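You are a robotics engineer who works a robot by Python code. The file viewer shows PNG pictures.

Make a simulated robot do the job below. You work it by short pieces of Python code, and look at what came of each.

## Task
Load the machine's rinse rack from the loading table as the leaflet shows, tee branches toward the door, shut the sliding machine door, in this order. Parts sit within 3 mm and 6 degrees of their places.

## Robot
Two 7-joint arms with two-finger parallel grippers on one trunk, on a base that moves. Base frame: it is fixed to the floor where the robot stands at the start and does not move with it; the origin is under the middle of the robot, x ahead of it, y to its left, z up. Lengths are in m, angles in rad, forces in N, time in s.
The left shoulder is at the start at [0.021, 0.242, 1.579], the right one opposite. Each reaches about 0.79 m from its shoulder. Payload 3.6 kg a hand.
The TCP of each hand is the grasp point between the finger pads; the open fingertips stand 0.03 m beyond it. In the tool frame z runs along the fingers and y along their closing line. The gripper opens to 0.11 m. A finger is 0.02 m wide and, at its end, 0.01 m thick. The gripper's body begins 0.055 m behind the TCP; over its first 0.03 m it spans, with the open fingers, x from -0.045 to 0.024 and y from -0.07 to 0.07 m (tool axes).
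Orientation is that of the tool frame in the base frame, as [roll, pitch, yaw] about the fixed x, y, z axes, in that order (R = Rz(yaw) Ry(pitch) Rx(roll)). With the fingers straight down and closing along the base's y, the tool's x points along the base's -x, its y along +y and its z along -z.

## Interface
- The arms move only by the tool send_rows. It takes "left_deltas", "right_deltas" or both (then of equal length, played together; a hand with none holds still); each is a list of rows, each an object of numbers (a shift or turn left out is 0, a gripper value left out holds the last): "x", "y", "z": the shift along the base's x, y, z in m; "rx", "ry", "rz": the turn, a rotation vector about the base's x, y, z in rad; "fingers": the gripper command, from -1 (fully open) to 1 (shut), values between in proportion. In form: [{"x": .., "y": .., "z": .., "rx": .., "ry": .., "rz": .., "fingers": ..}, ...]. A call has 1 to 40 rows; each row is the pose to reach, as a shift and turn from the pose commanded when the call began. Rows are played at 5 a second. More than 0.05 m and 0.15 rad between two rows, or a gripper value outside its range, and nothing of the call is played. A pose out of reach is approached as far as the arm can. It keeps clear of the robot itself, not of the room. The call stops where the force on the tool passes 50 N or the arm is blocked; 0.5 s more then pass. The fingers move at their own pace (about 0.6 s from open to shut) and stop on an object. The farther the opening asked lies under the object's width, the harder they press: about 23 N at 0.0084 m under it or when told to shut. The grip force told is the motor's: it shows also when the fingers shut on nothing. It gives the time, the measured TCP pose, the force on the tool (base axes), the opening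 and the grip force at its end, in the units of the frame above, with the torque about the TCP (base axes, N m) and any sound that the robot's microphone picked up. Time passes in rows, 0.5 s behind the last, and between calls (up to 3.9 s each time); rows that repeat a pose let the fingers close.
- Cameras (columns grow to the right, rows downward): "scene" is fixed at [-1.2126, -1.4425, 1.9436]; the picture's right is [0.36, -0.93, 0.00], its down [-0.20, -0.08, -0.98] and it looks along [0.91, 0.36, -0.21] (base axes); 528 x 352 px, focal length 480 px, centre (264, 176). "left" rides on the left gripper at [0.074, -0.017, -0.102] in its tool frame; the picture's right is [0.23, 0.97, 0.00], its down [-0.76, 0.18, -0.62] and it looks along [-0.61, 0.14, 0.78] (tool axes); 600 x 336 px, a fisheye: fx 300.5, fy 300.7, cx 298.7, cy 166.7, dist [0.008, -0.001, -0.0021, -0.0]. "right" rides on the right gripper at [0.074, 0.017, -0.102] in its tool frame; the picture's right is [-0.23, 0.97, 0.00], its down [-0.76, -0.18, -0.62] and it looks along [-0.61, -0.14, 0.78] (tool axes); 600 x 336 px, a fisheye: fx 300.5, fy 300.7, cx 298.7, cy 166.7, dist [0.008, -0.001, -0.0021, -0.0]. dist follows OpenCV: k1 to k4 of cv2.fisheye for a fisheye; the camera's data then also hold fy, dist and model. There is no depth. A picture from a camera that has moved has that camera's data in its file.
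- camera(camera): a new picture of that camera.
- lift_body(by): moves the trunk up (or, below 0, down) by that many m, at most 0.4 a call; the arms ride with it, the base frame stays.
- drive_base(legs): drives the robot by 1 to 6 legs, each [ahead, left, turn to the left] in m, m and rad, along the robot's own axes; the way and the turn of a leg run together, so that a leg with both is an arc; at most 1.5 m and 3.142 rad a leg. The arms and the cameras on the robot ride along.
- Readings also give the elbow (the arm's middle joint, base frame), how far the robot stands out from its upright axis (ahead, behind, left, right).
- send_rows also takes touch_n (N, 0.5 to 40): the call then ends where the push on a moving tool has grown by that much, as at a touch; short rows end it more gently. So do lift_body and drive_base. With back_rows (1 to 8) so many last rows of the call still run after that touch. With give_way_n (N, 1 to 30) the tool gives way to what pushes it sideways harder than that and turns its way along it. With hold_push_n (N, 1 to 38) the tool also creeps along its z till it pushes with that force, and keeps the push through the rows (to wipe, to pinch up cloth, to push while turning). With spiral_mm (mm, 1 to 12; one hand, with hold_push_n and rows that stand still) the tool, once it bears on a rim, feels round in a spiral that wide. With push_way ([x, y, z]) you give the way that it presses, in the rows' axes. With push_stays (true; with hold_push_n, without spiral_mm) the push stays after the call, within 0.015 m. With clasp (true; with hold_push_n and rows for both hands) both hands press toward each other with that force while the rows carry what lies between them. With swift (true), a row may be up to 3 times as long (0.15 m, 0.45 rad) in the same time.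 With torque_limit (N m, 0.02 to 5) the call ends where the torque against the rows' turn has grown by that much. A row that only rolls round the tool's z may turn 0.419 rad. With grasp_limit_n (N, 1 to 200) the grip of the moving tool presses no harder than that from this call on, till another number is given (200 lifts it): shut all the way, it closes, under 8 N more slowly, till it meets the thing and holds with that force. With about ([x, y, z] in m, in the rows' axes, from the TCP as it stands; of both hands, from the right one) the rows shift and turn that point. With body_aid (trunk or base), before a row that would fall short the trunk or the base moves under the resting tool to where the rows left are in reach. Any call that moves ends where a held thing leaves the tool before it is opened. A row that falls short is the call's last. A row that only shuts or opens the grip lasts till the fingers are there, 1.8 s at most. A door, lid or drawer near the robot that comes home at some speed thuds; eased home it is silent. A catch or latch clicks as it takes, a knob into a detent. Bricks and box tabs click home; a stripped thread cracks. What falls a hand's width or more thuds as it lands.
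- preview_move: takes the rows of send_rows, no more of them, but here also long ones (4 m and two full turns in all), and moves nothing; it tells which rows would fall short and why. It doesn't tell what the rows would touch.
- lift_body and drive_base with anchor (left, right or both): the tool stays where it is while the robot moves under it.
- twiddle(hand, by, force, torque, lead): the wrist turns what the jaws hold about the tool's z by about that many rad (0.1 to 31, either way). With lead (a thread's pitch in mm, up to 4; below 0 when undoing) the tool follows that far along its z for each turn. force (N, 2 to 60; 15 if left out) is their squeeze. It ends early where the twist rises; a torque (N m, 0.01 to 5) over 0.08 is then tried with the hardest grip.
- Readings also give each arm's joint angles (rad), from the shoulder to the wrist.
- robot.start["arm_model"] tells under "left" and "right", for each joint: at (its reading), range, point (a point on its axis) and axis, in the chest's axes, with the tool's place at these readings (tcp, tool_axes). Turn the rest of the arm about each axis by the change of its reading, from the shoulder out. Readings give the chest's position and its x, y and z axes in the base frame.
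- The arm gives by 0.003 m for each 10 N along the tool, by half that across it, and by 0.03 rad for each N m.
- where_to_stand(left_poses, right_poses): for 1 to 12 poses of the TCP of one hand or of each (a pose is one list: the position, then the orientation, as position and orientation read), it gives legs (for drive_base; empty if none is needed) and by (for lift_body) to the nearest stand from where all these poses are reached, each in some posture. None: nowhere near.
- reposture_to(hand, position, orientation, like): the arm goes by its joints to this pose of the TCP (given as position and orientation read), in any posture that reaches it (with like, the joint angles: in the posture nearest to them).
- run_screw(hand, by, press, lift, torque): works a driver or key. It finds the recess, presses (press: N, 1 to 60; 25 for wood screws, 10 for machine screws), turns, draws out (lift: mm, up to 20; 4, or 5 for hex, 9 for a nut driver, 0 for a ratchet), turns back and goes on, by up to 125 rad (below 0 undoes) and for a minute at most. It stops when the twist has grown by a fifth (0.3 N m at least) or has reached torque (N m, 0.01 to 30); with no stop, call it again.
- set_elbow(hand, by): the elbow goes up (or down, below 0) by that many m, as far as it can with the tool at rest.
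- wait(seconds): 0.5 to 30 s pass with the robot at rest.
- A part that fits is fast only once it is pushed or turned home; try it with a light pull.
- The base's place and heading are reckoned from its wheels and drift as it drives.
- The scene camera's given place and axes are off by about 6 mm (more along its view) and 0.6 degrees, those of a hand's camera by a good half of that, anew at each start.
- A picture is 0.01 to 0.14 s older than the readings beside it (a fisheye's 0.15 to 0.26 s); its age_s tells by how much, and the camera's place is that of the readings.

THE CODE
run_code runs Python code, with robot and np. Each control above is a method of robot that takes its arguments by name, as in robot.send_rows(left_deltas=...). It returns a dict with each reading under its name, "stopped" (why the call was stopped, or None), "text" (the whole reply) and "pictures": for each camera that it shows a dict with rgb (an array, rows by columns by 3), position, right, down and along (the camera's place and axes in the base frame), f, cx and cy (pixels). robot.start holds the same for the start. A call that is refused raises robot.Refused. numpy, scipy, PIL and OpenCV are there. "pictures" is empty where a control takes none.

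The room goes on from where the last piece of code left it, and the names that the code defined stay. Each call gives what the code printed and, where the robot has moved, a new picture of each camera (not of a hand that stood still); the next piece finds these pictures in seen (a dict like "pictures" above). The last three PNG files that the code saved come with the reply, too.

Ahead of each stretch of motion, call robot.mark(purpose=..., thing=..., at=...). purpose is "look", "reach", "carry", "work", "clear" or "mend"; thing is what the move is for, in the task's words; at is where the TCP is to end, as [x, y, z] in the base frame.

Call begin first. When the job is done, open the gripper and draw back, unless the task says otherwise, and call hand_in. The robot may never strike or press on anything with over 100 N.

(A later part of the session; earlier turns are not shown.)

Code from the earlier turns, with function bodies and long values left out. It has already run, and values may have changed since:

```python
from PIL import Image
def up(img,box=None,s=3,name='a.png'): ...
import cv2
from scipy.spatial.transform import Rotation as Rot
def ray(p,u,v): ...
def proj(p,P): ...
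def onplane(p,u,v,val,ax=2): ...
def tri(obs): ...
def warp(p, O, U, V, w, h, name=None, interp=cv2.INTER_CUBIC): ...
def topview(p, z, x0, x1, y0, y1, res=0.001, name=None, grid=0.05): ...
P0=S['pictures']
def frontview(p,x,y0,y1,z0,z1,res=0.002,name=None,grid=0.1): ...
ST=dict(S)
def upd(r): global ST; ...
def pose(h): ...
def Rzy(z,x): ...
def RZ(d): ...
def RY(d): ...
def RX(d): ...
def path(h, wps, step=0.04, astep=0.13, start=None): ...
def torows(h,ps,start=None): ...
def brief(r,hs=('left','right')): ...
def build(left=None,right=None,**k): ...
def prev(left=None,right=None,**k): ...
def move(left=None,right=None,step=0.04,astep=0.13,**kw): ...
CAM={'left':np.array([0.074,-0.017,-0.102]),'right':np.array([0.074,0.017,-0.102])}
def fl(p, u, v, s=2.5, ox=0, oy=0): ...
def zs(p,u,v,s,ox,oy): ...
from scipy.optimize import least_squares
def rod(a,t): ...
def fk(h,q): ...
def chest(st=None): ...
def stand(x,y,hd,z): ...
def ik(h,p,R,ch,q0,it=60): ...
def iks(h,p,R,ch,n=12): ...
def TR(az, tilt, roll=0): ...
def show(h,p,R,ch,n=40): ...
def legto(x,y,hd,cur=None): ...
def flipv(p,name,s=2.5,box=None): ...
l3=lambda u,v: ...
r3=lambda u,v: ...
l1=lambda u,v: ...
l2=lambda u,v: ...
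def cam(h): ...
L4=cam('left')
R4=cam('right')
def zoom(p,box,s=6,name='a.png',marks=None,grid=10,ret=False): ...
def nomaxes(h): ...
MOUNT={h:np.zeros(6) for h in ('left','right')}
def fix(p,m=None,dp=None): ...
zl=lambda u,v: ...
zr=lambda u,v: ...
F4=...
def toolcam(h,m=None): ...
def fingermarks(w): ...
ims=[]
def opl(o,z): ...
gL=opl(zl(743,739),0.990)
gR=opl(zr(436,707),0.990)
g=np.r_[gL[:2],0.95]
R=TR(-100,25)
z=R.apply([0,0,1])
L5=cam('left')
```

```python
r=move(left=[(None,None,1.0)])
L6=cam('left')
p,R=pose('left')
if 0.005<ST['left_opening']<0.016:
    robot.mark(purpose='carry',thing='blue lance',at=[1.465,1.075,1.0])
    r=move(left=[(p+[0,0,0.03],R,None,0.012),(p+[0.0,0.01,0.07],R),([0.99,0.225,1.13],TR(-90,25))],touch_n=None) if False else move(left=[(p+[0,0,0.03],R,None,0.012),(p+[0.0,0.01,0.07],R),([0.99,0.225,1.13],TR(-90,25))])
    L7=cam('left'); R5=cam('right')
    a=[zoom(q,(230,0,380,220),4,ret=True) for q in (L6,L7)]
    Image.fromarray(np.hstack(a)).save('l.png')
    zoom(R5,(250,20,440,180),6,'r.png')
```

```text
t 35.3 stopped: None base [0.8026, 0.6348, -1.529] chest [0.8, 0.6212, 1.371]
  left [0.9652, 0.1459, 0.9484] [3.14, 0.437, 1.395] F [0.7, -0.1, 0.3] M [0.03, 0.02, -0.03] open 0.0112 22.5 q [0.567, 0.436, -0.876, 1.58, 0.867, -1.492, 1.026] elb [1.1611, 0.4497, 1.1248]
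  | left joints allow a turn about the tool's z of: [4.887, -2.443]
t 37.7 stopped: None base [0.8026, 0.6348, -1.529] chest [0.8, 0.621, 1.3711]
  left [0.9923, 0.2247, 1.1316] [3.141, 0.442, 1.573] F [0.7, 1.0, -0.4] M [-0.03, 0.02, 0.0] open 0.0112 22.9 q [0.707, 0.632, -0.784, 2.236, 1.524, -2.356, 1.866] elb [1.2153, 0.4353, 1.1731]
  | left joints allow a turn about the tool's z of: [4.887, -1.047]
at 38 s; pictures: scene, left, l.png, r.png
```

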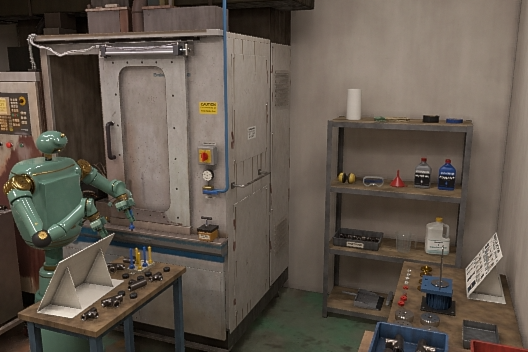

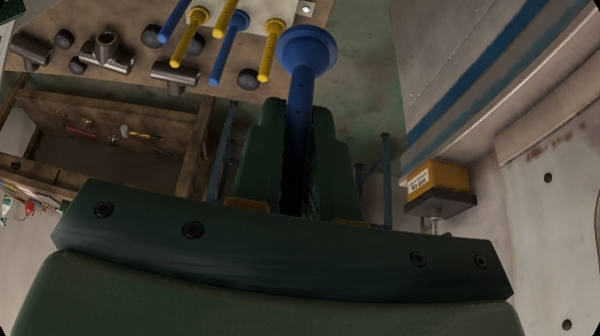

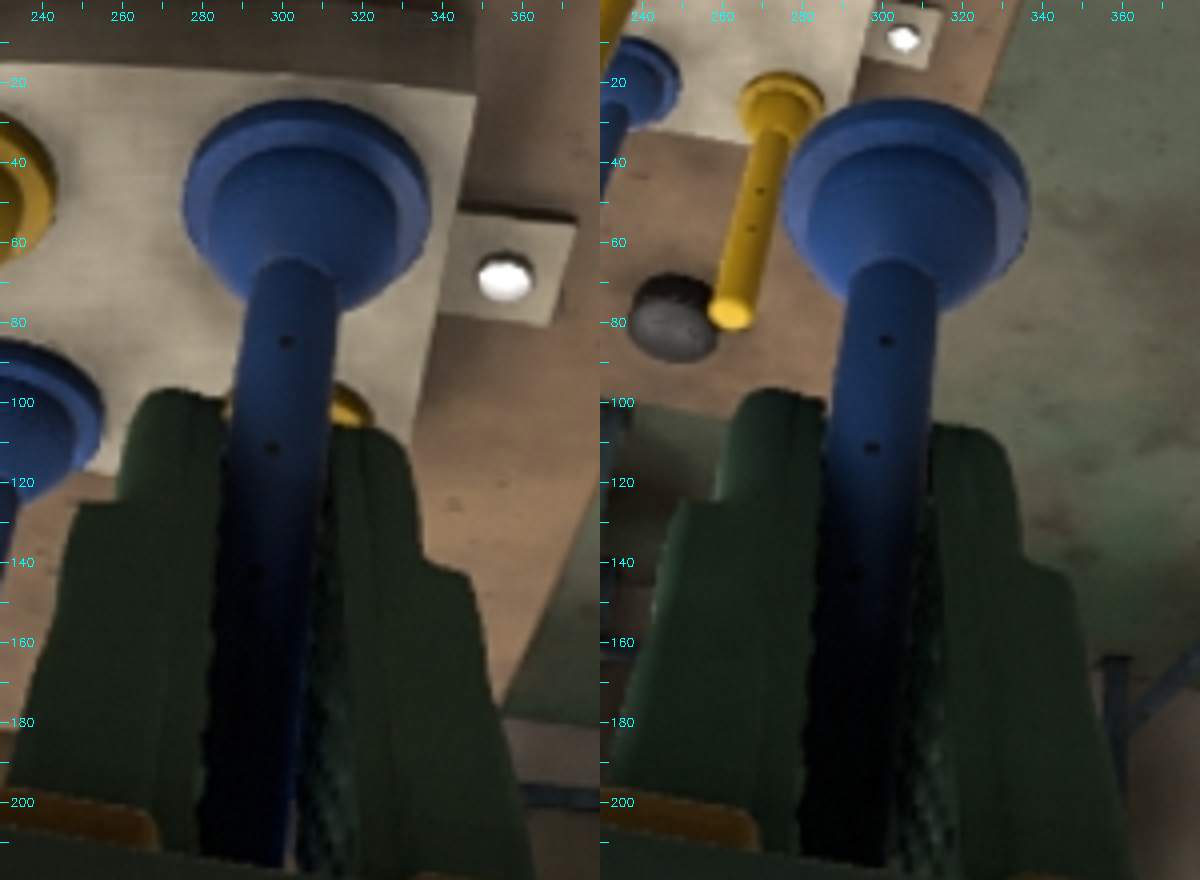

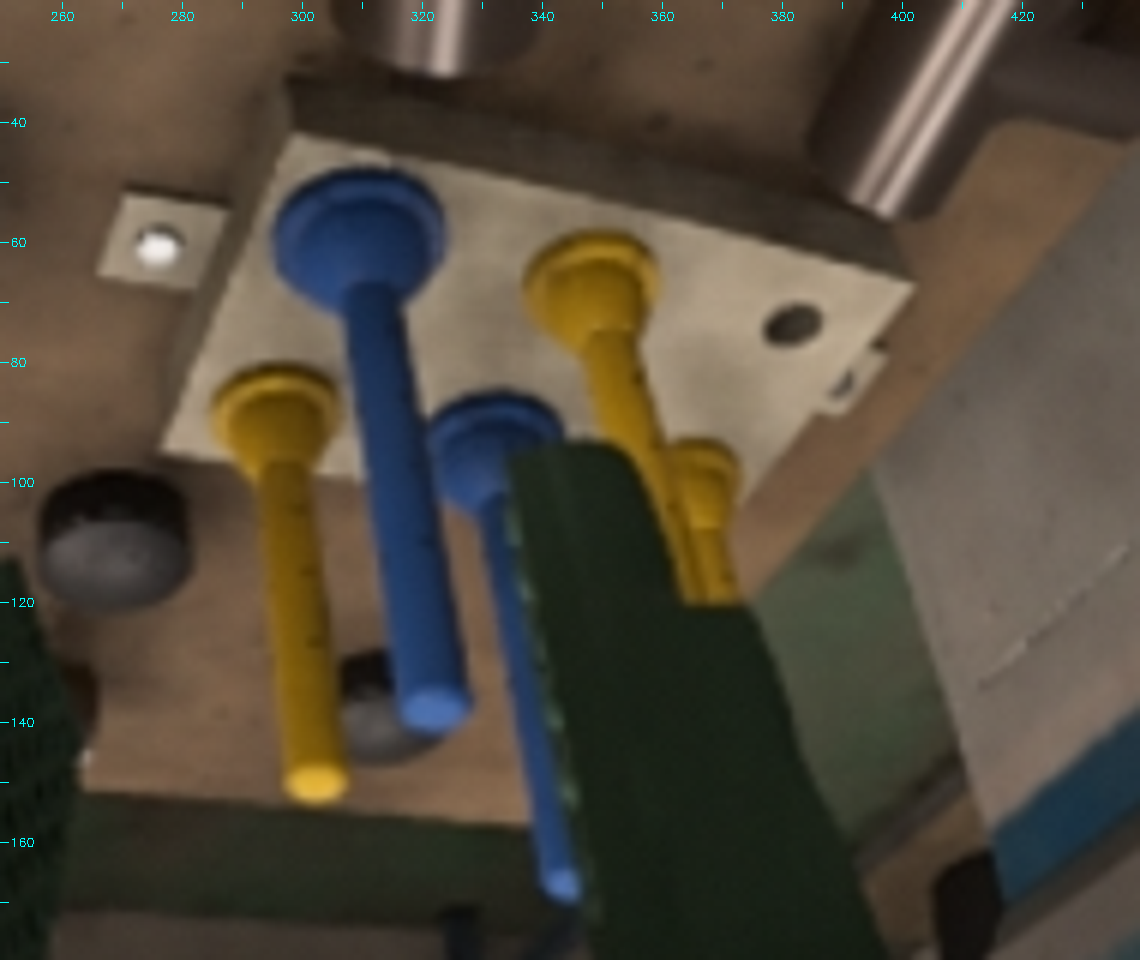

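```python
g=np.r_[0.868,0.144,0.95]; R=TR(-60,25); z=R.apply([0,0,1])
robot.mark(purpose='reach',thing='blue lance',at=list(g))
move(right=[(g-0.085*z,R,0.5),(g-0.02*z,R,0.5,0.025),(g,R,0.5,0.011)])
R6=cam('right')
zoom(fix(R6),(200,0,400,230),4,'l.png',marks=[np.array([[*g[:2],0.88],[*g[:2],0.92],[*g[:2],0.95],[*g[:2],0.99]]),pose('right')[0]])
```

```text
t 39.7 stopped: None base [0.8026, 0.6348, -1.529] chest [0.8001, 0.6211, 1.3712]
  right [0.8682, 0.1434, 0.9511] [-3.141, 0.437, 2.095] F [0.1, 0.0, -0.7] M [-0.02, 0.0, -0.01] open 0.0279 0.0 q [0.78, 0.024, -1.152, 1.216, 0.846, -1.401, 0.972] elb [0.5886, 0.3753, 1.1448]
  | right joints allow a turn about the tool's z of: [1.92, -4.363]
at 40 s; pictures: scene, right, l.png
```

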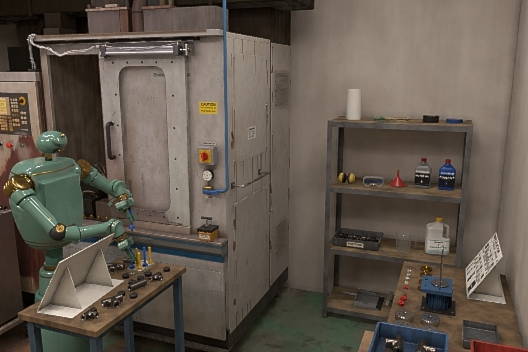

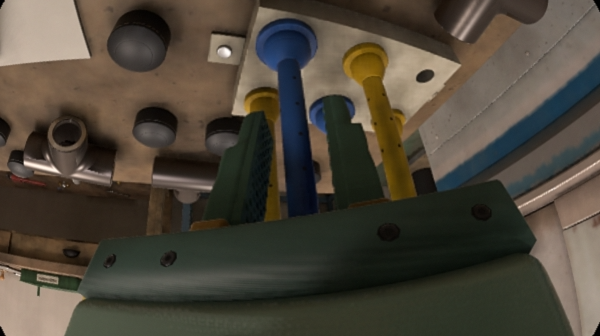

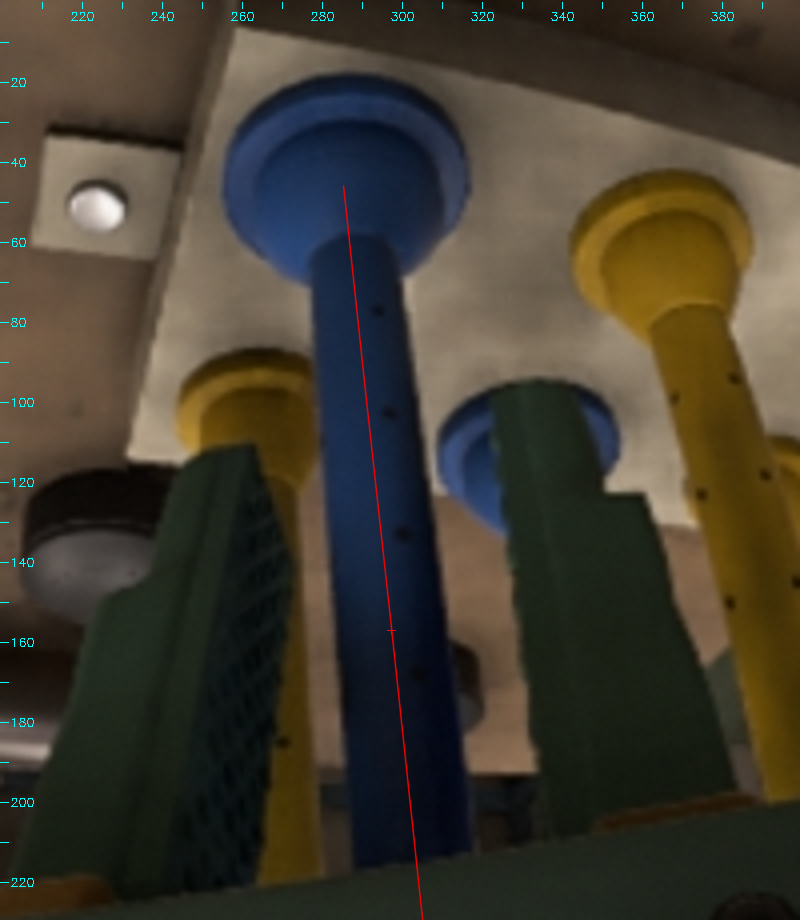

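```python
r=move(right=[(None,None,1.0)])
R7=cam('right')
p,R=pose('right')
if 0.005<ST['right_opening']<0.016:
    robot.mark(purpose='carry',thing='blue lances',at=[1.465,0.865,1.0])
    r=move(right=[(p+[0,0,0.03],R,None,0.012),(p+[-0.005,0.01,0.075],R),([0.78,0.235,1.13],TR(-75,25))])
ENV={'door':([1.345,0.04,0.93],[1.40,0.667,2.1]),'handle':([1.28,0.57,1.36],[1.35,0.66,1.64]),'wallL':([1.385,1.15,0],[2.0,1.3,2.1]),'ctrl':([1.38,1.25,0],[2,2.2,2.0]),
'ledge':([1.29,-0.2,0],[1.43,1.2,0.925]),'fixture':([1.53,0.5,0],[2,1.25,1.03]),'cart':([-0.1,1.37,0],[1.21,2,1.0]),'table':([0.27,-0.1,0.8],[1.04,0.35,0.86])}
# leaflet as a point cloud (face and gussets)
_a,_b=np.meshgrid(np.linspace(0,1,44),np.linspace(0,1,32))
LEAF=(np.array([0.313,0.27,0.86])+_a[...,None]*np.array([0.425,0.032,0])+_b[...,None]*np.array([0.011,-0.151,0.264])).reshape(-1,3)
for x0 in (0.405,0.66):
    dy=(x0-0.313)*0.075
    LEAF=np.vstack([LEAF]+[np.linspace([x0,0.095+dy,0.86],[x0,0.15+dy,1.07],25)*t+(1-t)*np.linspace([x0,0.27+dy,0.86],[x0,0.15+dy,1.07],25) for t in np.linspace(0,1,12)])
from scipy.spatial import cKDTree
LT=cKDTree(LEAF)
def handpts(P,R,w=0.04):
    T=[];rad=[]
    for s in (1,-1):
        for z in (0.025,0.0,-0.025,-0.045): T.append([0,s*(w/2+0.008),z]);rad.append(0.011)
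    for y in np.linspace(-0.055,0.055,5):
        for x in (-0.03,0.009): T.append([x,y,-0.07]);rad.append(0.018)
    T.append([0.074,0,-0.105]);rad.append(0.028)
    T.append([0,0,-0.125]);rad.append(0.048)
    return P+R.apply(T),np.array(rad)
def armpts(h,q,ch,w=0.04):
    P,Rm,pts,_=fk(h,q); c,C=ch; pts=pts@C.T+c
    A=np.vstack([np.linspace(pts[1],pts[3],8),np.linspace(pts[3],pts[5],10),np.linspace(pts[5],pts[6],3)])
    rad=np.r_[np.linspace(0.07,0.055,8),np.linspace(0.055,0.042,10),[0.045]*3]
    H,hr=handpts(C@P+c,Rot.from_matrix(C@Rm),w)
    return np.vstack([A,H]),np.r_[rad,hr]
def clear(X,rad,skip=()):
    o={}
    for k,(lo,hi) in ENV.items():
        if k in skip: continue
        d=np.linalg.norm(X-np.clip(X,lo,hi),axis=1)-rad; o[k]=(round(float(d.min()),3),int(d.argmin()))
    d=LT.query(X)[0]-rad; o['leaf']=(round(float(d.min()),3),int(d.argmin()))
    return o
def sweep(w,lim=0.09):
    cur=list(ST['robot x, y, heading']);legs=[];c,C=chest()
    B0=rod(np.array([0,0,1.]),cur[2]); b0=np.r_[cur[:2],0]
    XR=[armpts(h,ST[h+'_joint angles'],(c,C)) for h in ('left','right')]
    XR.append((np.array([b0+[0,0,0.15],b0+[0,0,c[2]-0.3]]),np.array([0.29,0.21])))
    best={}
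    for x,y,hd in w:
        v=legto(x,y,hd,cur);legs.append(v)
        for t in np.linspace(0,1,15):
            th=v[2]*t+1e-9;Vm=np.array([[np.sin(th),-(1-np.cos(th))],[1-np.cos(th),np.sin(th)]])/th
            q=np.array(cur[:2])+rod(np.array([0,0,1.]),cur[2])[:2,:2]@Vm@(np.array(v[:2])*t)
            B=rod(np.array([0,0,1.]),cur[2]+th)
            for nm,(X,rad) in zip('LRB',XR):
                for k,d in clear((X-b0)@B0@B.T+np.r_[q,0],rad).items():
                    if d[0]<best.get(nm+':'+k,(9,))[0]: best[nm+':'+k]=d
        cur=[x,y,np.radians(hd)]
    print({k:v for k,v in best.items() if v[0]<lim}); return legs
for w in ([(0.90,0.90,0)],[(0.78,0.86,-35),(0.90,0.90,0)],[(0.76,0.84,-40),(0.90,0.90,0)]):
    print(sweep(w))
```

```text
t 41.0 stopped: None base [0.8026, 0.6348, -1.529] chest [0.8, 0.6212, 1.3712]
  right [0.8681, 0.1436, 0.9509] [3.141, 0.437, 2.095] F [-0.2, 0.1, -0.3] M [-0.04, -0.04, -0.02] open 0.0111 23.2 q [0.78, 0.024, -1.152, 1.216, 0.846, -1.401, 0.974] elb [0.5886, 0.3753, 1.1448]
  | right joints allow a turn about the tool's z of: [1.92, -4.363]
t 43.3 stopped: None base [0.8026, 0.6348, -1.529] chest [0.8, 0.6212, 1.3712]
  right [0.7786, 0.2347, 1.131] [-3.139, 0.436, 1.832] F [0.4, -0.4, 1.0] M [-0.02, 0.0, -0.04] open 0.0111 22.8 q [0.827, 0.278, -1.023, 2.103, 1.522, -2.496, 2.005] elb [0.5066, 0.3611, 1.1638]
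  | right joints allow a turn about the tool's z of: [1.047, -4.887]
{'L:door': (-0.035, 7), 'L:handle': (0.016, 18), 'L:wallL': (0.049, 37), 'R:door': (0.035, 29), 'R:handle': (0.053, 18), 'R:leaf': (0.04, 25), 'B:ledge': (0.083, 0)}
[[-0.12510394811245237, 0.28586387125849727, 1.529]]
{'L:door': (0.003, 7), 'L:handle': (0.076, 4), 'L:wallL': (0.049, 37), 'R:door': (0.089, 29), 'R:leaf': (0.04, 25)}
[[-0.21589392460025583, 0.09149318326721208, 0.9181347618019844], [0.10402771610083114, 0.07540025458014475, 0.6108652381980155]]
{'L:door': (0.016, 7), 'L:handle': (0.083, 4), 'L:wallL': (0.049, 37), 'R:door': (0.086, 29), 'R:leaf': (0.04, 25)}
[[-0.2088847430281014, 0.053901618504051584, 0.830868299202268], [0.11332312483837334, 0.10641225156825783, 0.6981317007977319]]
at 43 s; pictures: scene, right
```

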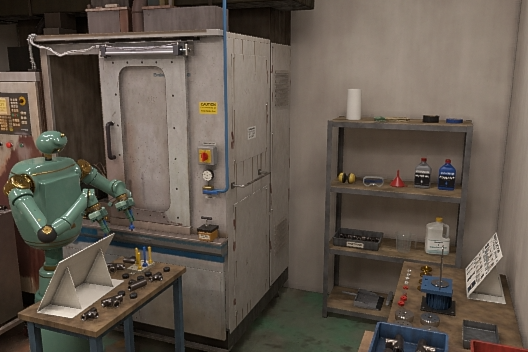

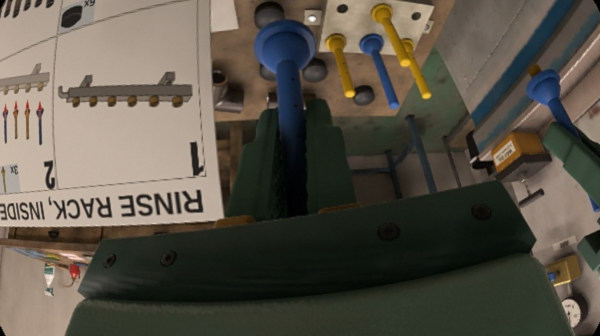

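```python
for w in ([(0.72,0.84,-55),(0.89,0.88,0)],[(0.70,0.85,-45),(0.89,0.88,0)],[(0.73,0.88,-60),(0.89,0.88,0)],[(0.70,0.86,-35),(0.89,0.88,0)]):
    print(w,sweep(w))
zoom(seen['right'],(470,30,600,170),6,'r.png')
```

```text
{'L:door': (0.045, 7), 'L:wallL': (0.064, 37), 'R:door': (0.082, 29), 'R:leaf': (0.04, 25)}
[(0.72, 0.84, -55), (0.89, 0.88, 0)] [[-0.22385799314046062, -0.012629622356388908, 0.5690689114031189], [0.137542267695142, 0.11847435181710665, 0.959931088596881]]
{'L:door': (0.04, 7), 'L:wallL': (0.064, 37), 'R:leaf': (0.04, 25)}
[(0.7, 0.85, -45), (0.89, 0.88, 0)] [[-0.2438699823450392, -0.007633387782103652, 0.7436018366025516], [0.16835032285305712, 0.10305460899181323, 0.7853981633974483]]
{'L:door': (0.045, 7), 'L:wallL': (0.064, 37), 'R:door': (0.085, 29), 'R:leaf': (0.04, 25)}
[(0.73, 0.88, -60), (0.89, 0.88, 0)] [[-0.2582089260229234, -0.0013332694591978956, 0.4818024488034025], [0.14510394913873745, 0.08377580409572788, 1.0471975511965974]]
{'L:door': (0.031, 7), 'L:wallL': (0.064, 37), 'R:leaf': (0.04, 25)}
[(0.7, 0.86, -35), (0.89, 0.88, 0)] [[-0.2556917882826064, 0.01879299566153107, 0.9181347618019844], [0.17794596398727305, 0.07740636777294337, 0.6108652381980155]]
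at 43 s; pictures: r.png
```

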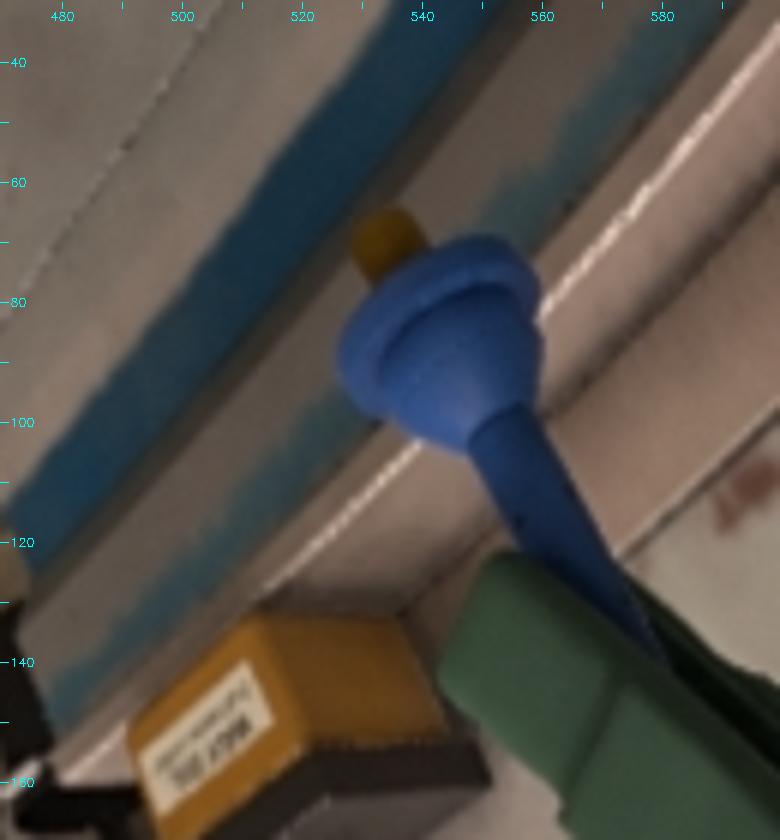

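```python
legs=sweep([(0.71,0.85,-58),(0.89,0.88,0)])
robot.mark(purpose='carry',thing='blue lances',at=[1.465,1.075,1.0])
r=upd(robot.drive_base(legs=legs)); brief(r)
L8=cam('left');R8=cam('right')
zoom(L8,(0,0,330,160),4,'l.png');zoom(R8,(150,0,480,160),4,'r.png')
```

```text
{'L:door': (0.051, 7), 'L:wallL': (0.064, 37), 'R:door': (0.083, 29), 'R:leaf': (0.04, 25)}
t 47.8 stopped: None base [0.8869, 0.8761, 0.015] chest [0.9007, 0.8767, 1.3714]
  left [1.301, 1.059, 1.1315] [3.14, 0.44, 3.122] F [0.5, 0.8, 1.0] M [0.04, 0.0, 0.02] open 0.0112 23.0 q [0.709, 0.632, -0.785, 2.234, 1.525, -2.356, 1.866] elb [1.0946, 1.2898, 1.1762]
  right [1.2861, 0.8465, 1.1309] [-3.141, 0.436, -2.904] F [-0.4, 0.1, -0.2] M [0.02, 0.02, 0.01] open 0.0111 22.7 q [0.829, 0.276, -1.023, 2.1, 1.522, -2.496, 2.004] elb [1.156, 0.5794, 1.1651]
at 48 s; pictures: scene, right, left, l.png, r.png
```

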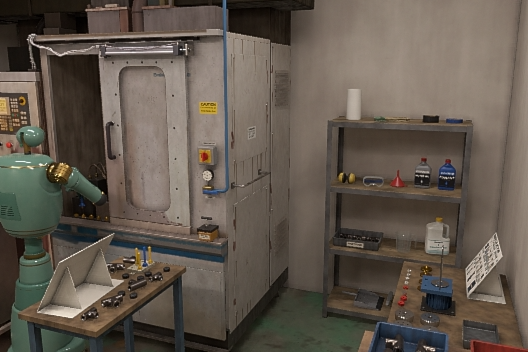

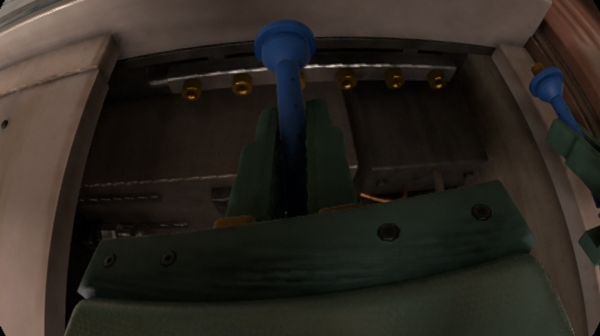

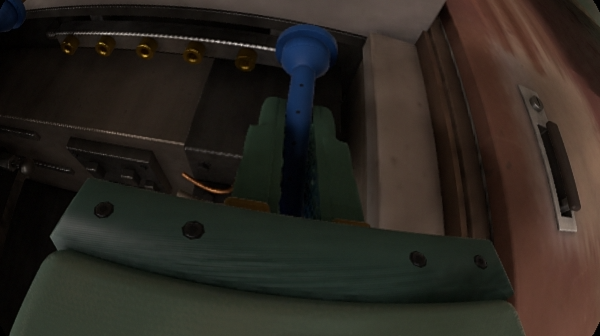

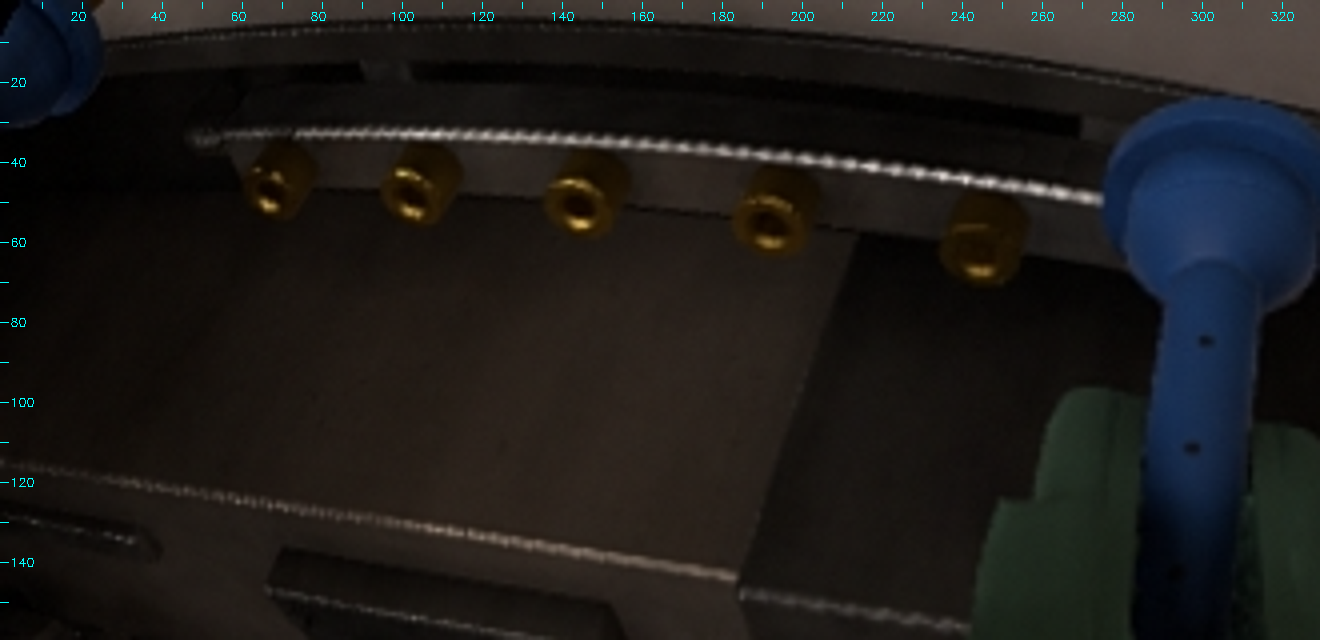

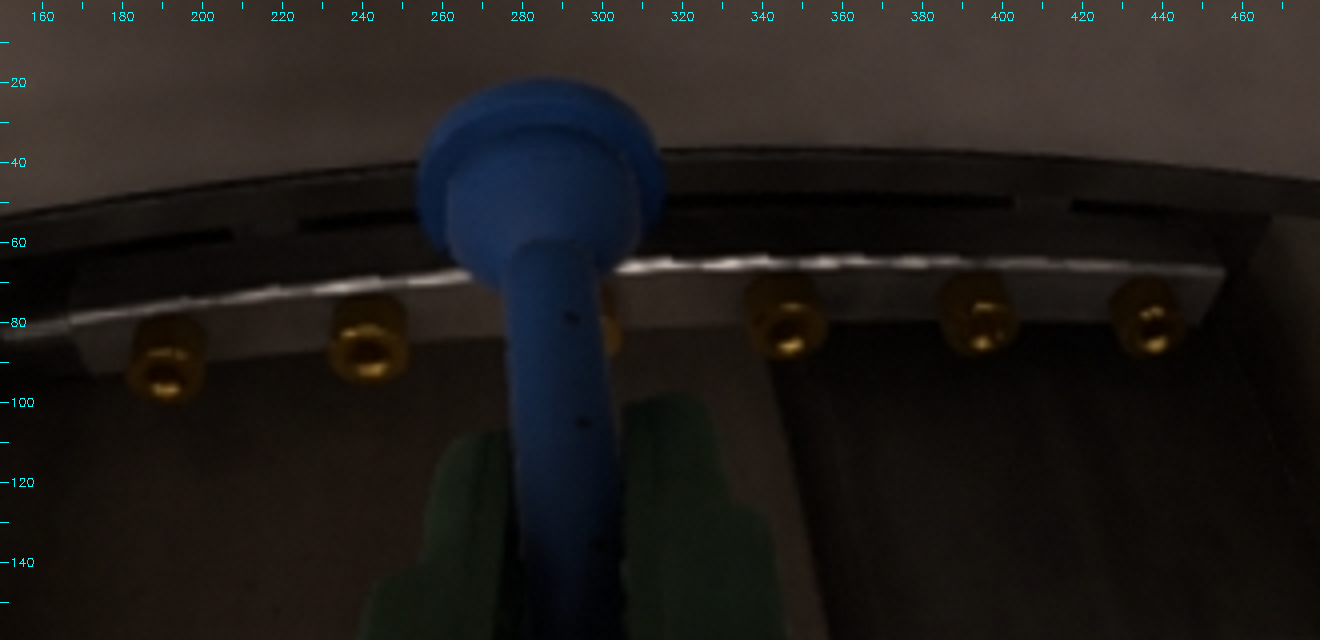

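```python
def cams(h,n=4):
    ps=[cam(h) for _ in range(n)]; p=ps[-1]; p['f32']=np.mean([q['rgb'] for q in ps],0); p['rgb']=np.round(p['f32']).astype(np.uint8); return p
def bright(p,g=0.55):
    q=dict(p); q['rgb']=(255*(p.get('f32',p['rgb'])/255.)**g).astype(np.uint8); return q
L8=cams('left');R8=cams('right')
a=zoom(bright(L8),(50,20,270,85),7,ret=True); b=zoom(bright(R8),(170,55,280,110),7,ret=True); c=zoom(bright(R8),(330,55,440+20,110),7,ret=True)
Image.fromarray(a).save('l.png'); Image.fromarray(np.hstack([b,c])).save('r.png')
o4=lambda p,u,v,ox: zs(fix(p),u,v,4,ox,0)
for a,b in [((268,194),(166,373)),((408,193),(368,353)),((768,222),(787,332)),((980,255),(980,327))]: print(tri([o4(L8,*a,0),o4(R8,*b,150)]))
```

```text
(array([1.4632, 0.7304, 0.9275]), [array([ 0.2, -0.9]), array([0., 1.])])
(array([1.4604, 0.7983, 0.9283]), [array([-0.,  0.]), array([-0., -0.])])
(array([1.4598, 0.9342, 0.9281]), [array([-0.2,  0.8]), array([ 0. , -0.7])])
(array([1.4604, 1.0031, 0.9272]), [array([-0.,  0.]), array([ 0., -0.])])
at 48 s; pictures: l.png, r.png
```

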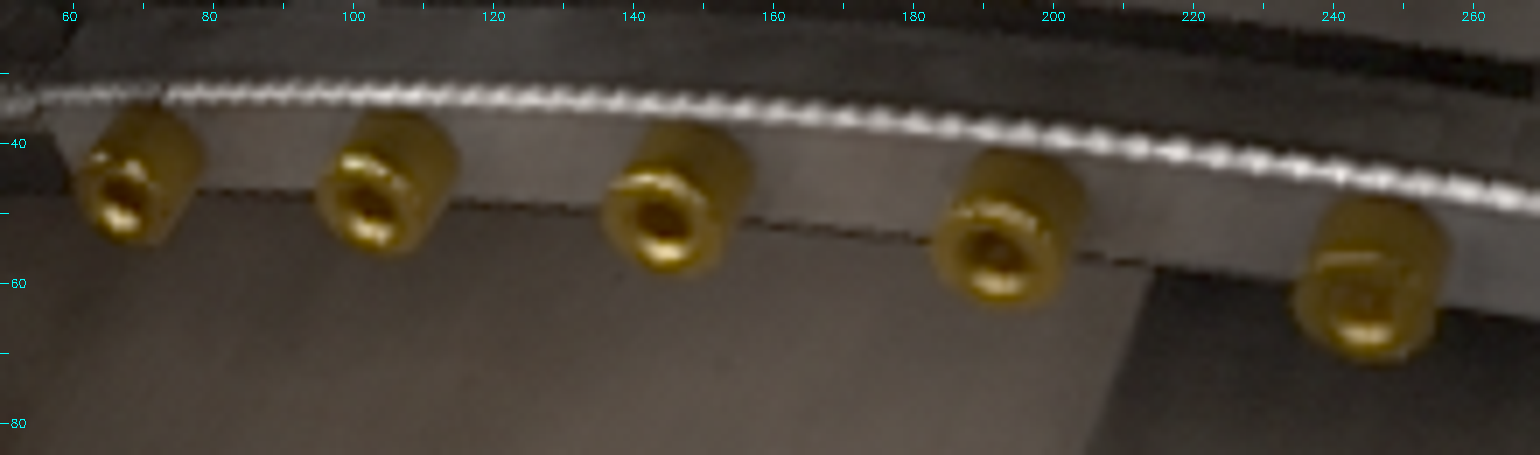

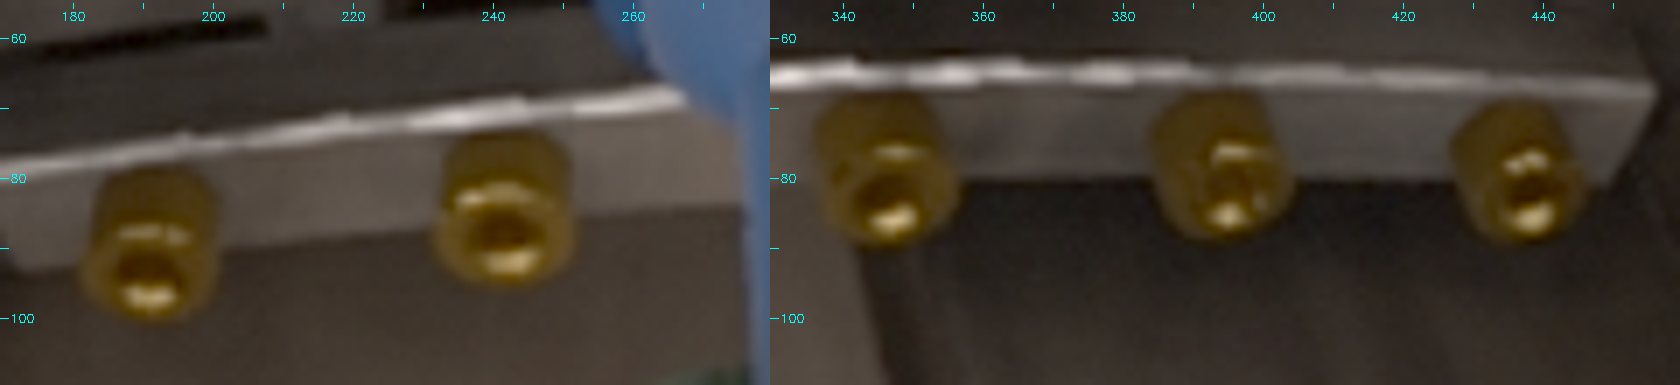

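```python
def Z(p,s,ox,oy): return lambda u,v: zs(p,u,v,s,ox,oy)
l8=Z(L8,7,50,20);r8=Z(R8,7,170,55);r8b=Z(R8,7,330,55);l5=Z(L5,4,200,0);r6=Z(R6,4,200,0);l7=Z(L7,4,230,0);r5=Z(R5,6,250,20)
OBS=[('S5',l8(122,203)),('S4',l8(369,204)),('S3',l8(661,221)),('S2',l8(994,254)),('S1',l8(1366,305)),
('S5',r8(150,272)),('S4',r8(506,235)),('S2',r8b(122,195)),('S1',r8b(461,190)),('S0',r8b(756,192)),
('c1',zl(953,186)),('c2',zl(226,174)),('c4',zl(940,526)),('sR',zl(1011,328)),('sL',zl(246,297)),('b1',zl(743,739)),('b3',zl(143,697)),('y6',zl(264,789)),('y4',zl(779,829)),('y2',zl(455,629)),
('c1',l5(596,93)),('sR',l5(623,275)),('sR',l7(303,38)),('y4',l7(131,313)),
('c1',zr(917,285)),('c2',zr(291,131)),('c3',zr(160,451)),('sL',zr(157,245)),('b1',zr(938,768)),('b3',zr(436,707)),('y6',zr(316,781)),('b5',zr(562,883)),
('c2',r6(234,28)),('c3',r6(126,457)),('sL',r6(97,207))]
FO=[('left',0.0384,1,1,(841,166)),('left',0.0384,-1,1,(511,96)),('left',0.0384,1,-1,(802,300)),('left',0.1099,1,1,(1098,230)),('left',0.1099,1,-1,(1042,348)),
('right',0.039,1,1,(820,106)),('right',0.039,-1,1,(490,173)),('right',0.039,-1,-1,(532,300)),('right',0.1099,1,1,(1104,53)),('right',0.1099,1,-1,(1107,192)),('right',0.1099,-1,1,(241,234)),('right',0.1099,-1,-1,(295,346))]
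pics=[L4,L5,L7,L8,R4,R6,R8]
def hold(x):
    cx,cy,yaw,px,py,zb,zy,zt,hx,hy,sx,zs_=x
    T=lambda a,b,z: np.r_[np.array([cx,cy])+rod(np.array([0,0,1.]),yaw)[:2,:2]@[a,b],z]
    return {'b1':T(px,py,zb),'y2':T(0,py,zy),'b3':T(-px,py,zb),'y4':T(px,-py,zy),'b5':T(0,-py,zb),'y6':T(-px,-py,zy),'c1':T(hx,hy,zt),'c2':T(-hx,hy,zt),'c3':T(-hx,-hy,zt),'c4':T(hx,-hy,zt),'sR':T(sx,0,zs_),'sL':T(-sx,0,zs_)}
def rackpts(x):
    cx,cy,yaw,pt,z=x
    return np.array([[cx-np.sin(yaw)*pt*(2.5-i),cy+np.cos(yaw)*pt*(2.5-i),z] for i in range(6)])
def res(x):
    m={'left':x[:6],'right':x[6:12]}; W=hold(x[12:24]); W.update({'S%d'%i:q for i,q in enumerate(rackpts(x[24:29]))})
    gap,tz,hw=x[29:32]; dp=x[32:].reshape(-1,6); cs={id(p):fix(p,m[p['hand']],d) for p,d in zip(pics,dp)}
    r=[(proj(cs[id(o[0])],W[k])-o[1:])/(0.8 if k[0]=='s' else 0.4) for k,o in OBS]
    for h,w,sy,sx,(u,v) in FO:
        r.append((proj(toolcam(h,m[h]),[sx*hw,sy*(w/2+gap),tz])-zs(0,u,v,4,130,70)[1:])/0.8)
    r+=[x[:3]/0.002,x[3:6]/0.005,x[6:9]/0.002,x[9:12]/0.005,(dp[:,:3]/0.0008).ravel(),(dp[:,3:]/0.002).ravel(),[(tz-0.03)/0.001,(hw-0.01)/0.0005]]
    return np.concatenate(r)
x0=np.r_[np.zeros(12),0.916,0.12,0,0.05,0.026,0.99,0.972,0.88,0.07,0.046,0.083,0.864, 1.461,0.9,0,0.068,0.928, 0.0015,0.03,0.01,np.zeros(6*len(pics))]
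sol=least_squares(res,x0,x_scale=0.001); x=sol.x; sd=np.sqrt(np.diag(np.linalg.inv(sol.jac.T@sol.jac)))
print(x[:12],sd[:12],x[12:24],x[24:29],sd[24:29],x[29:32],x[32:].reshape(-1,6),sep='\n'); print(np.round(sol.fun[:2*(len(OBS)+len(FO))],1))
```

```text
[-0.0006  0.0021  0.0004  0.0011 -0.0005  0.004  -0.0008  0.0014 -0.0008  0.0045  0.0044 -0.0044]
[0.0007 0.0005 0.0011 0.0024 0.0029 0.0026 0.0006 0.0005 0.001  0.0026 0.0031 0.0025]
[ 0.9165  0.1194 -0.002   0.0497  0.0266  0.991   0.9736  0.8798  0.0698  0.0459  0.0818  0.8654]
[1.4607 0.9003 0.0164 0.0682 0.9277]
[0.0027 0.001  0.0038 0.0006 0.0026]
[0.0016 0.0298 0.0099]
[[-0.0004 -0.      0.0001 -0.0006 -0.0004 -0.0004]
 [ 0.0011 -0.0001  0.0003 -0.0001 -0.0006 -0.    ]
 [-0.0001 -0.      0.0002 -0.      0.0002 -0.    ]
 [-0.0002  0.     -0.0001 -0.0002  0.0004 -0.0006]
 [-0.0001  0.0004 -0.0013  0.0008  0.0023  0.0006]
 [-0.0005 -0.0001  0.0007 -0.0007  0.0004 -0.0002]
 [ 0.0002 -0.      0.0001  0.0002 -0.0004  0.0003]]
[-0.7 -1.3 -0.1  0.8  0.2  0.9  1.   0.3 -0.5 -0.9  0.3  0.2  0.2  0.2 -0.5 -0.6 -0.9 -0.3  1.   0.7 -0.4  0.8 -0.5 -0.4  0.1 -0.2  0.2  0.2  1.2  0.3  0.1
 -0.1 -0.2  0.   0.3 -0.1  0.1  1.  -0.3 -1.1  0.2  0.   0.4  0.3  0.  -0.6 -0.1  0.3 -1.3 -0.3  0.   0.1 -0.3 -0.7  0.2  0.1 -1.2  0.1 -0.2 -0.3 -0.3  0.
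  3.   0.1  0.1 -0.3 -0.3  0.7 -0.2 -0.1  0.9  0.5 -0.   1.1 -0.8 -1.1 -0.1 -0.4 -0.2 -0.5  0.3 -0.7 -0.8 -0.3  0.2 -0.2 -0.3  1.1  0.7  0.9 -0.1 -0.9  0.6
  0.4]
at 48 s; pictures: none, as the robot has not moved
```

```python
MOUNT['left']=x[:6].copy();MOUNT['right']=x[6:12].copy(); RACK=x[24:29].copy(); HOLD=x[12:24].copy()
def score(p,col):
    a=p.get('f32',p['rgb']).astype(np.float32); s=a.sum(-1)+12
    return (a[...,2]-a[...,0])/s if col=='b' else (a[...,0]+a[...,1]-2*a[...,2])/s
def flange(p,col,drop,show=None):
    # centre of the flange's lower face, taken 'drop' under the TCP (lance upright)
    q=fix(p);P=p['tcp'][0];z=P[2]-drop; res=0.0002;n=300
    img=warp({**q,'rgb':p.get('f32',p['rgb']).astype(np.float32)},[P[0]-n/2*res,P[1]-n/2*res,z],[res,0,0],[0,res,0],n,n)
    a=cv2.GaussianBlur(img,(0,0),1.5); S_=(a[...,2]-a[...,0]) if col=='b' else (a[...,0]+a[...,1])/2-a[...,2]
    d=q['position'][:2]-P[:2]; a0=np.arctan2(d[1],d[0]); pts=[]
    for an in a0+np.radians(np.linspace(-72,72,37)):
        rr=np.arange(0.009,0.0225,0.0001); xy=np.outer(rr,[np.cos(an),np.sin(an)])
        v=cv2.remap(S_,(xy[:,0]/res+n/2).astype(np.float32)[None],(xy[:,1]/res+n/2).astype(np.float32)[None],cv2.INTER_LINEAR)[0]
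        g=np.convolve(v,[1,1,1,1,0,-1,-1,-1,-1],'same'); g[:5]=0;g[-5:]=0
        pts.append(xy[np.argmin(g)])
    pts=np.array(pts)
    def fit(R0=None):
        s=least_squares(lambda c:np.linalg.norm(pts-c[:2],axis=1)-(R0 or c[2]),[0,0,0.016],loss='soft_l1',f_scale=0.0002); return s.x,np.median(np.abs(s.fun))
    c,e=fit(); c2,e2=fit(FR.get(col))
    print('flange free',c*1000,round(e*1000,2),'fixed',c2[:2]*1000,round(e2*1000,2))
    if show:
        im=np.clip(255*(np.clip(img,0,255)/255)**0.6,0,255).astype(np.uint8).copy()
        for t in pts: cv2.circle(im,tuple((t/res+n/2).astype(int)),1,(255,0,0),-1)
        Image.fromarray(im).save(show)
    return p['tcp'][1].inv().apply([c2[0],c2[1],-drop])
FR={'b':None,'y':None}
for p,d in ((L5,0.0693),(L6,0.069),(L7,0.069),(L8,0.069),(R6,0.072),(R7,0.072),(R8,0.072)): print(flange(p,'b',d,'a.png'))
```

```text
flange free [ 0.3022 -0.05   16.1724] 0.07 fixed [ 0.3022 -0.05  ] 0.07
[0.0293 0.0001 0.0628]
flange free [-0.3032 -0.2569 16.0973] 0.08 fixed [-0.3032 -0.2569] 0.08
[ 0.0289 -0.0004  0.0626]
flange free [-0.4724 -1.2621 16.7857] 0.04 fixed [-0.4724 -1.2621] 0.04
[ 0.0284 -0.0005  0.0629]
flange free [ 0.7099 -0.4603 16.496 ] 0.05 fixed [ 0.7099 -0.4603] 0.05
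[ 0.0287 -0.0005  0.0627]
flange free [-0.8617  2.5239 16.3   ] 0.12 fixed [-0.8617  2.5239] 0.12
[0.0328 0.0006 0.0641]
flange free [-1.0209  1.4584 16.4463] 0.08 fixed [-1.0209  1.4584] 0.08
[ 0.0321 -0.0002  0.0645]
flange free [-1.6755 -0.7228 16.7247] 0.04 fixed [-1.6755 -0.7228] 0.04
[ 0.032  -0.0003  0.0645]
at 48 s; pictures: a.png
```

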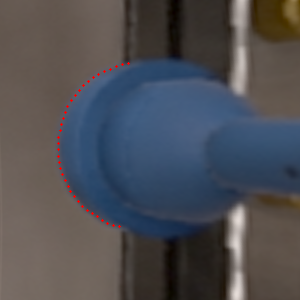

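```python
FR['b']=0.0163
a=[topview(bright(fix(p)),0.925,1.25,1.65,0.55,1.3,0.0006) for p in (L8,R8)]
Image.fromarray(np.vstack(a)).save('t2.png')
```

```text
at 48 s; pictures: t2.png
```

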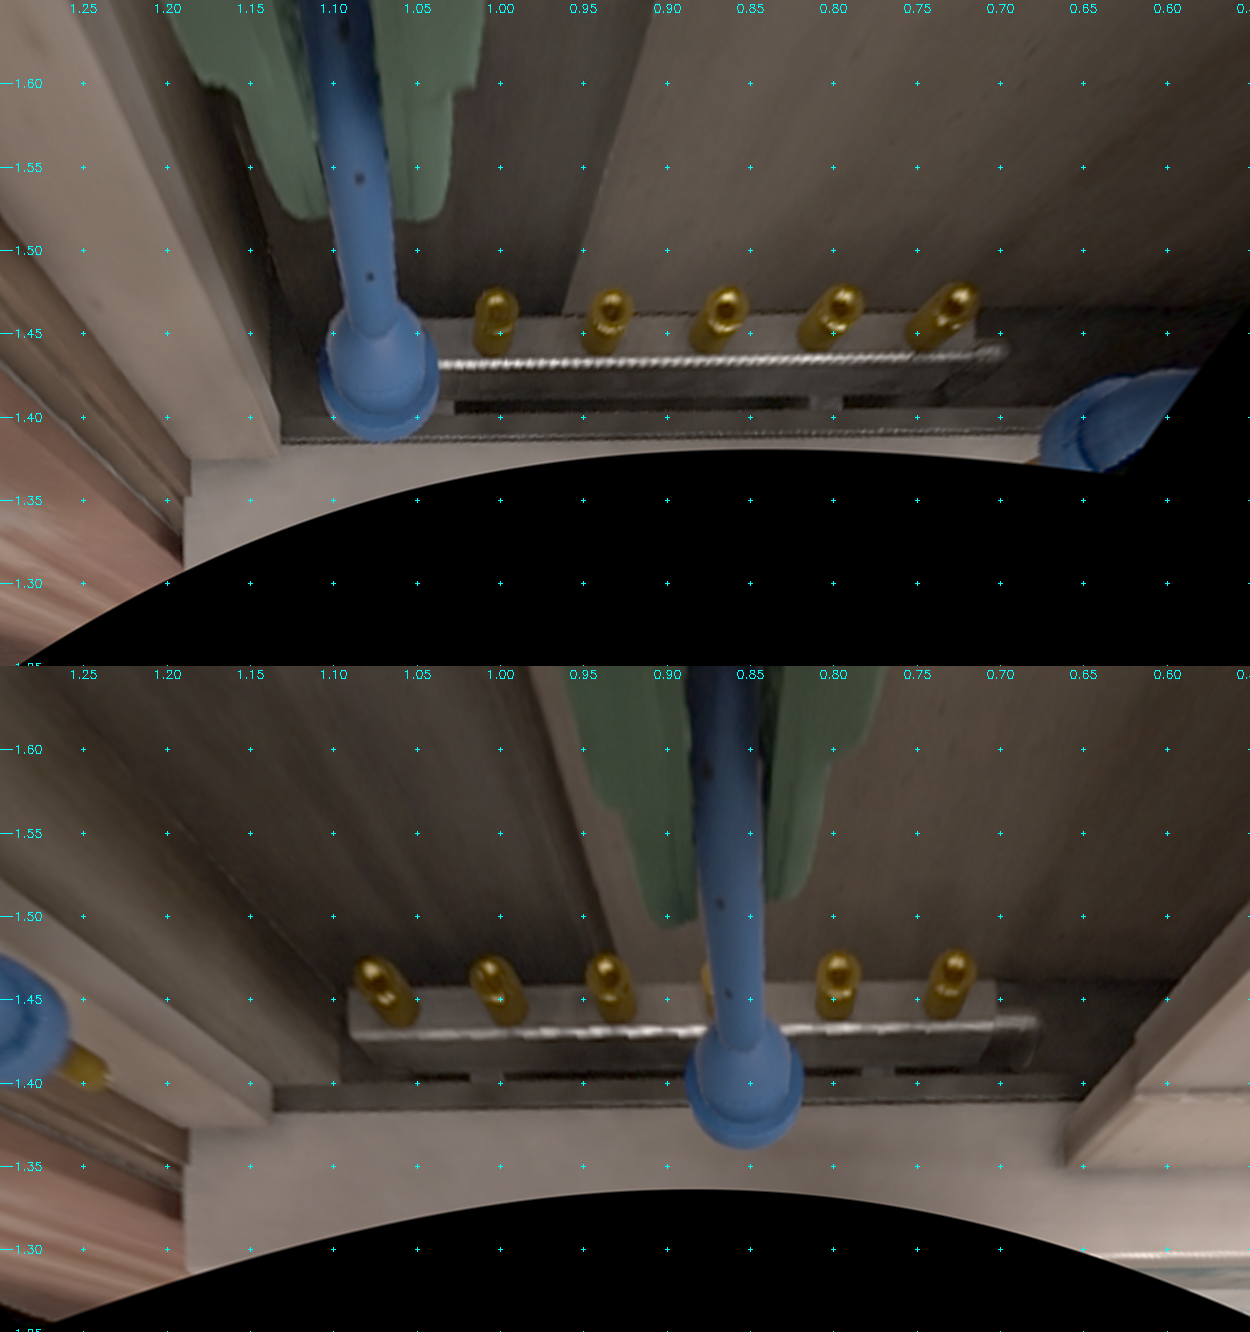

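```python
zoom(bright(L8,0.4),(290,10,470,230),5,'l.png');zoom(bright(R8,0.4),(400,30,600,270),5,'r.png')
q=toolcam('left'); 
for uv in [(85,180),(52,247),(497,241),(513,293)]: print(uv,[onplane(q,*uv,0.024,0)],onplane(q,*uv,-0.055,2))
up(seen['scene']['rgb'],(0,120,130,352),5,'s2.png')
```

```text
(85, 180) [array([ 0.024 , -0.0553, -0.0576])] [ 0.0211 -0.0577 -0.055 ]
(52, 247) [array([ 0.024 , -0.0531, -0.0772])] [-0.0209 -0.0879 -0.055 ]
(497, 241) [array([ 0.024 ,  0.0575, -0.0566])] [ 0.0222  0.0601 -0.055 ]
(513, 293) [array([ 0.024 ,  0.0541, -0.0749])] [-0.0129  0.1057 -0.055 ]
at 48 s; pictures: l.png, r.png, s2.png
```

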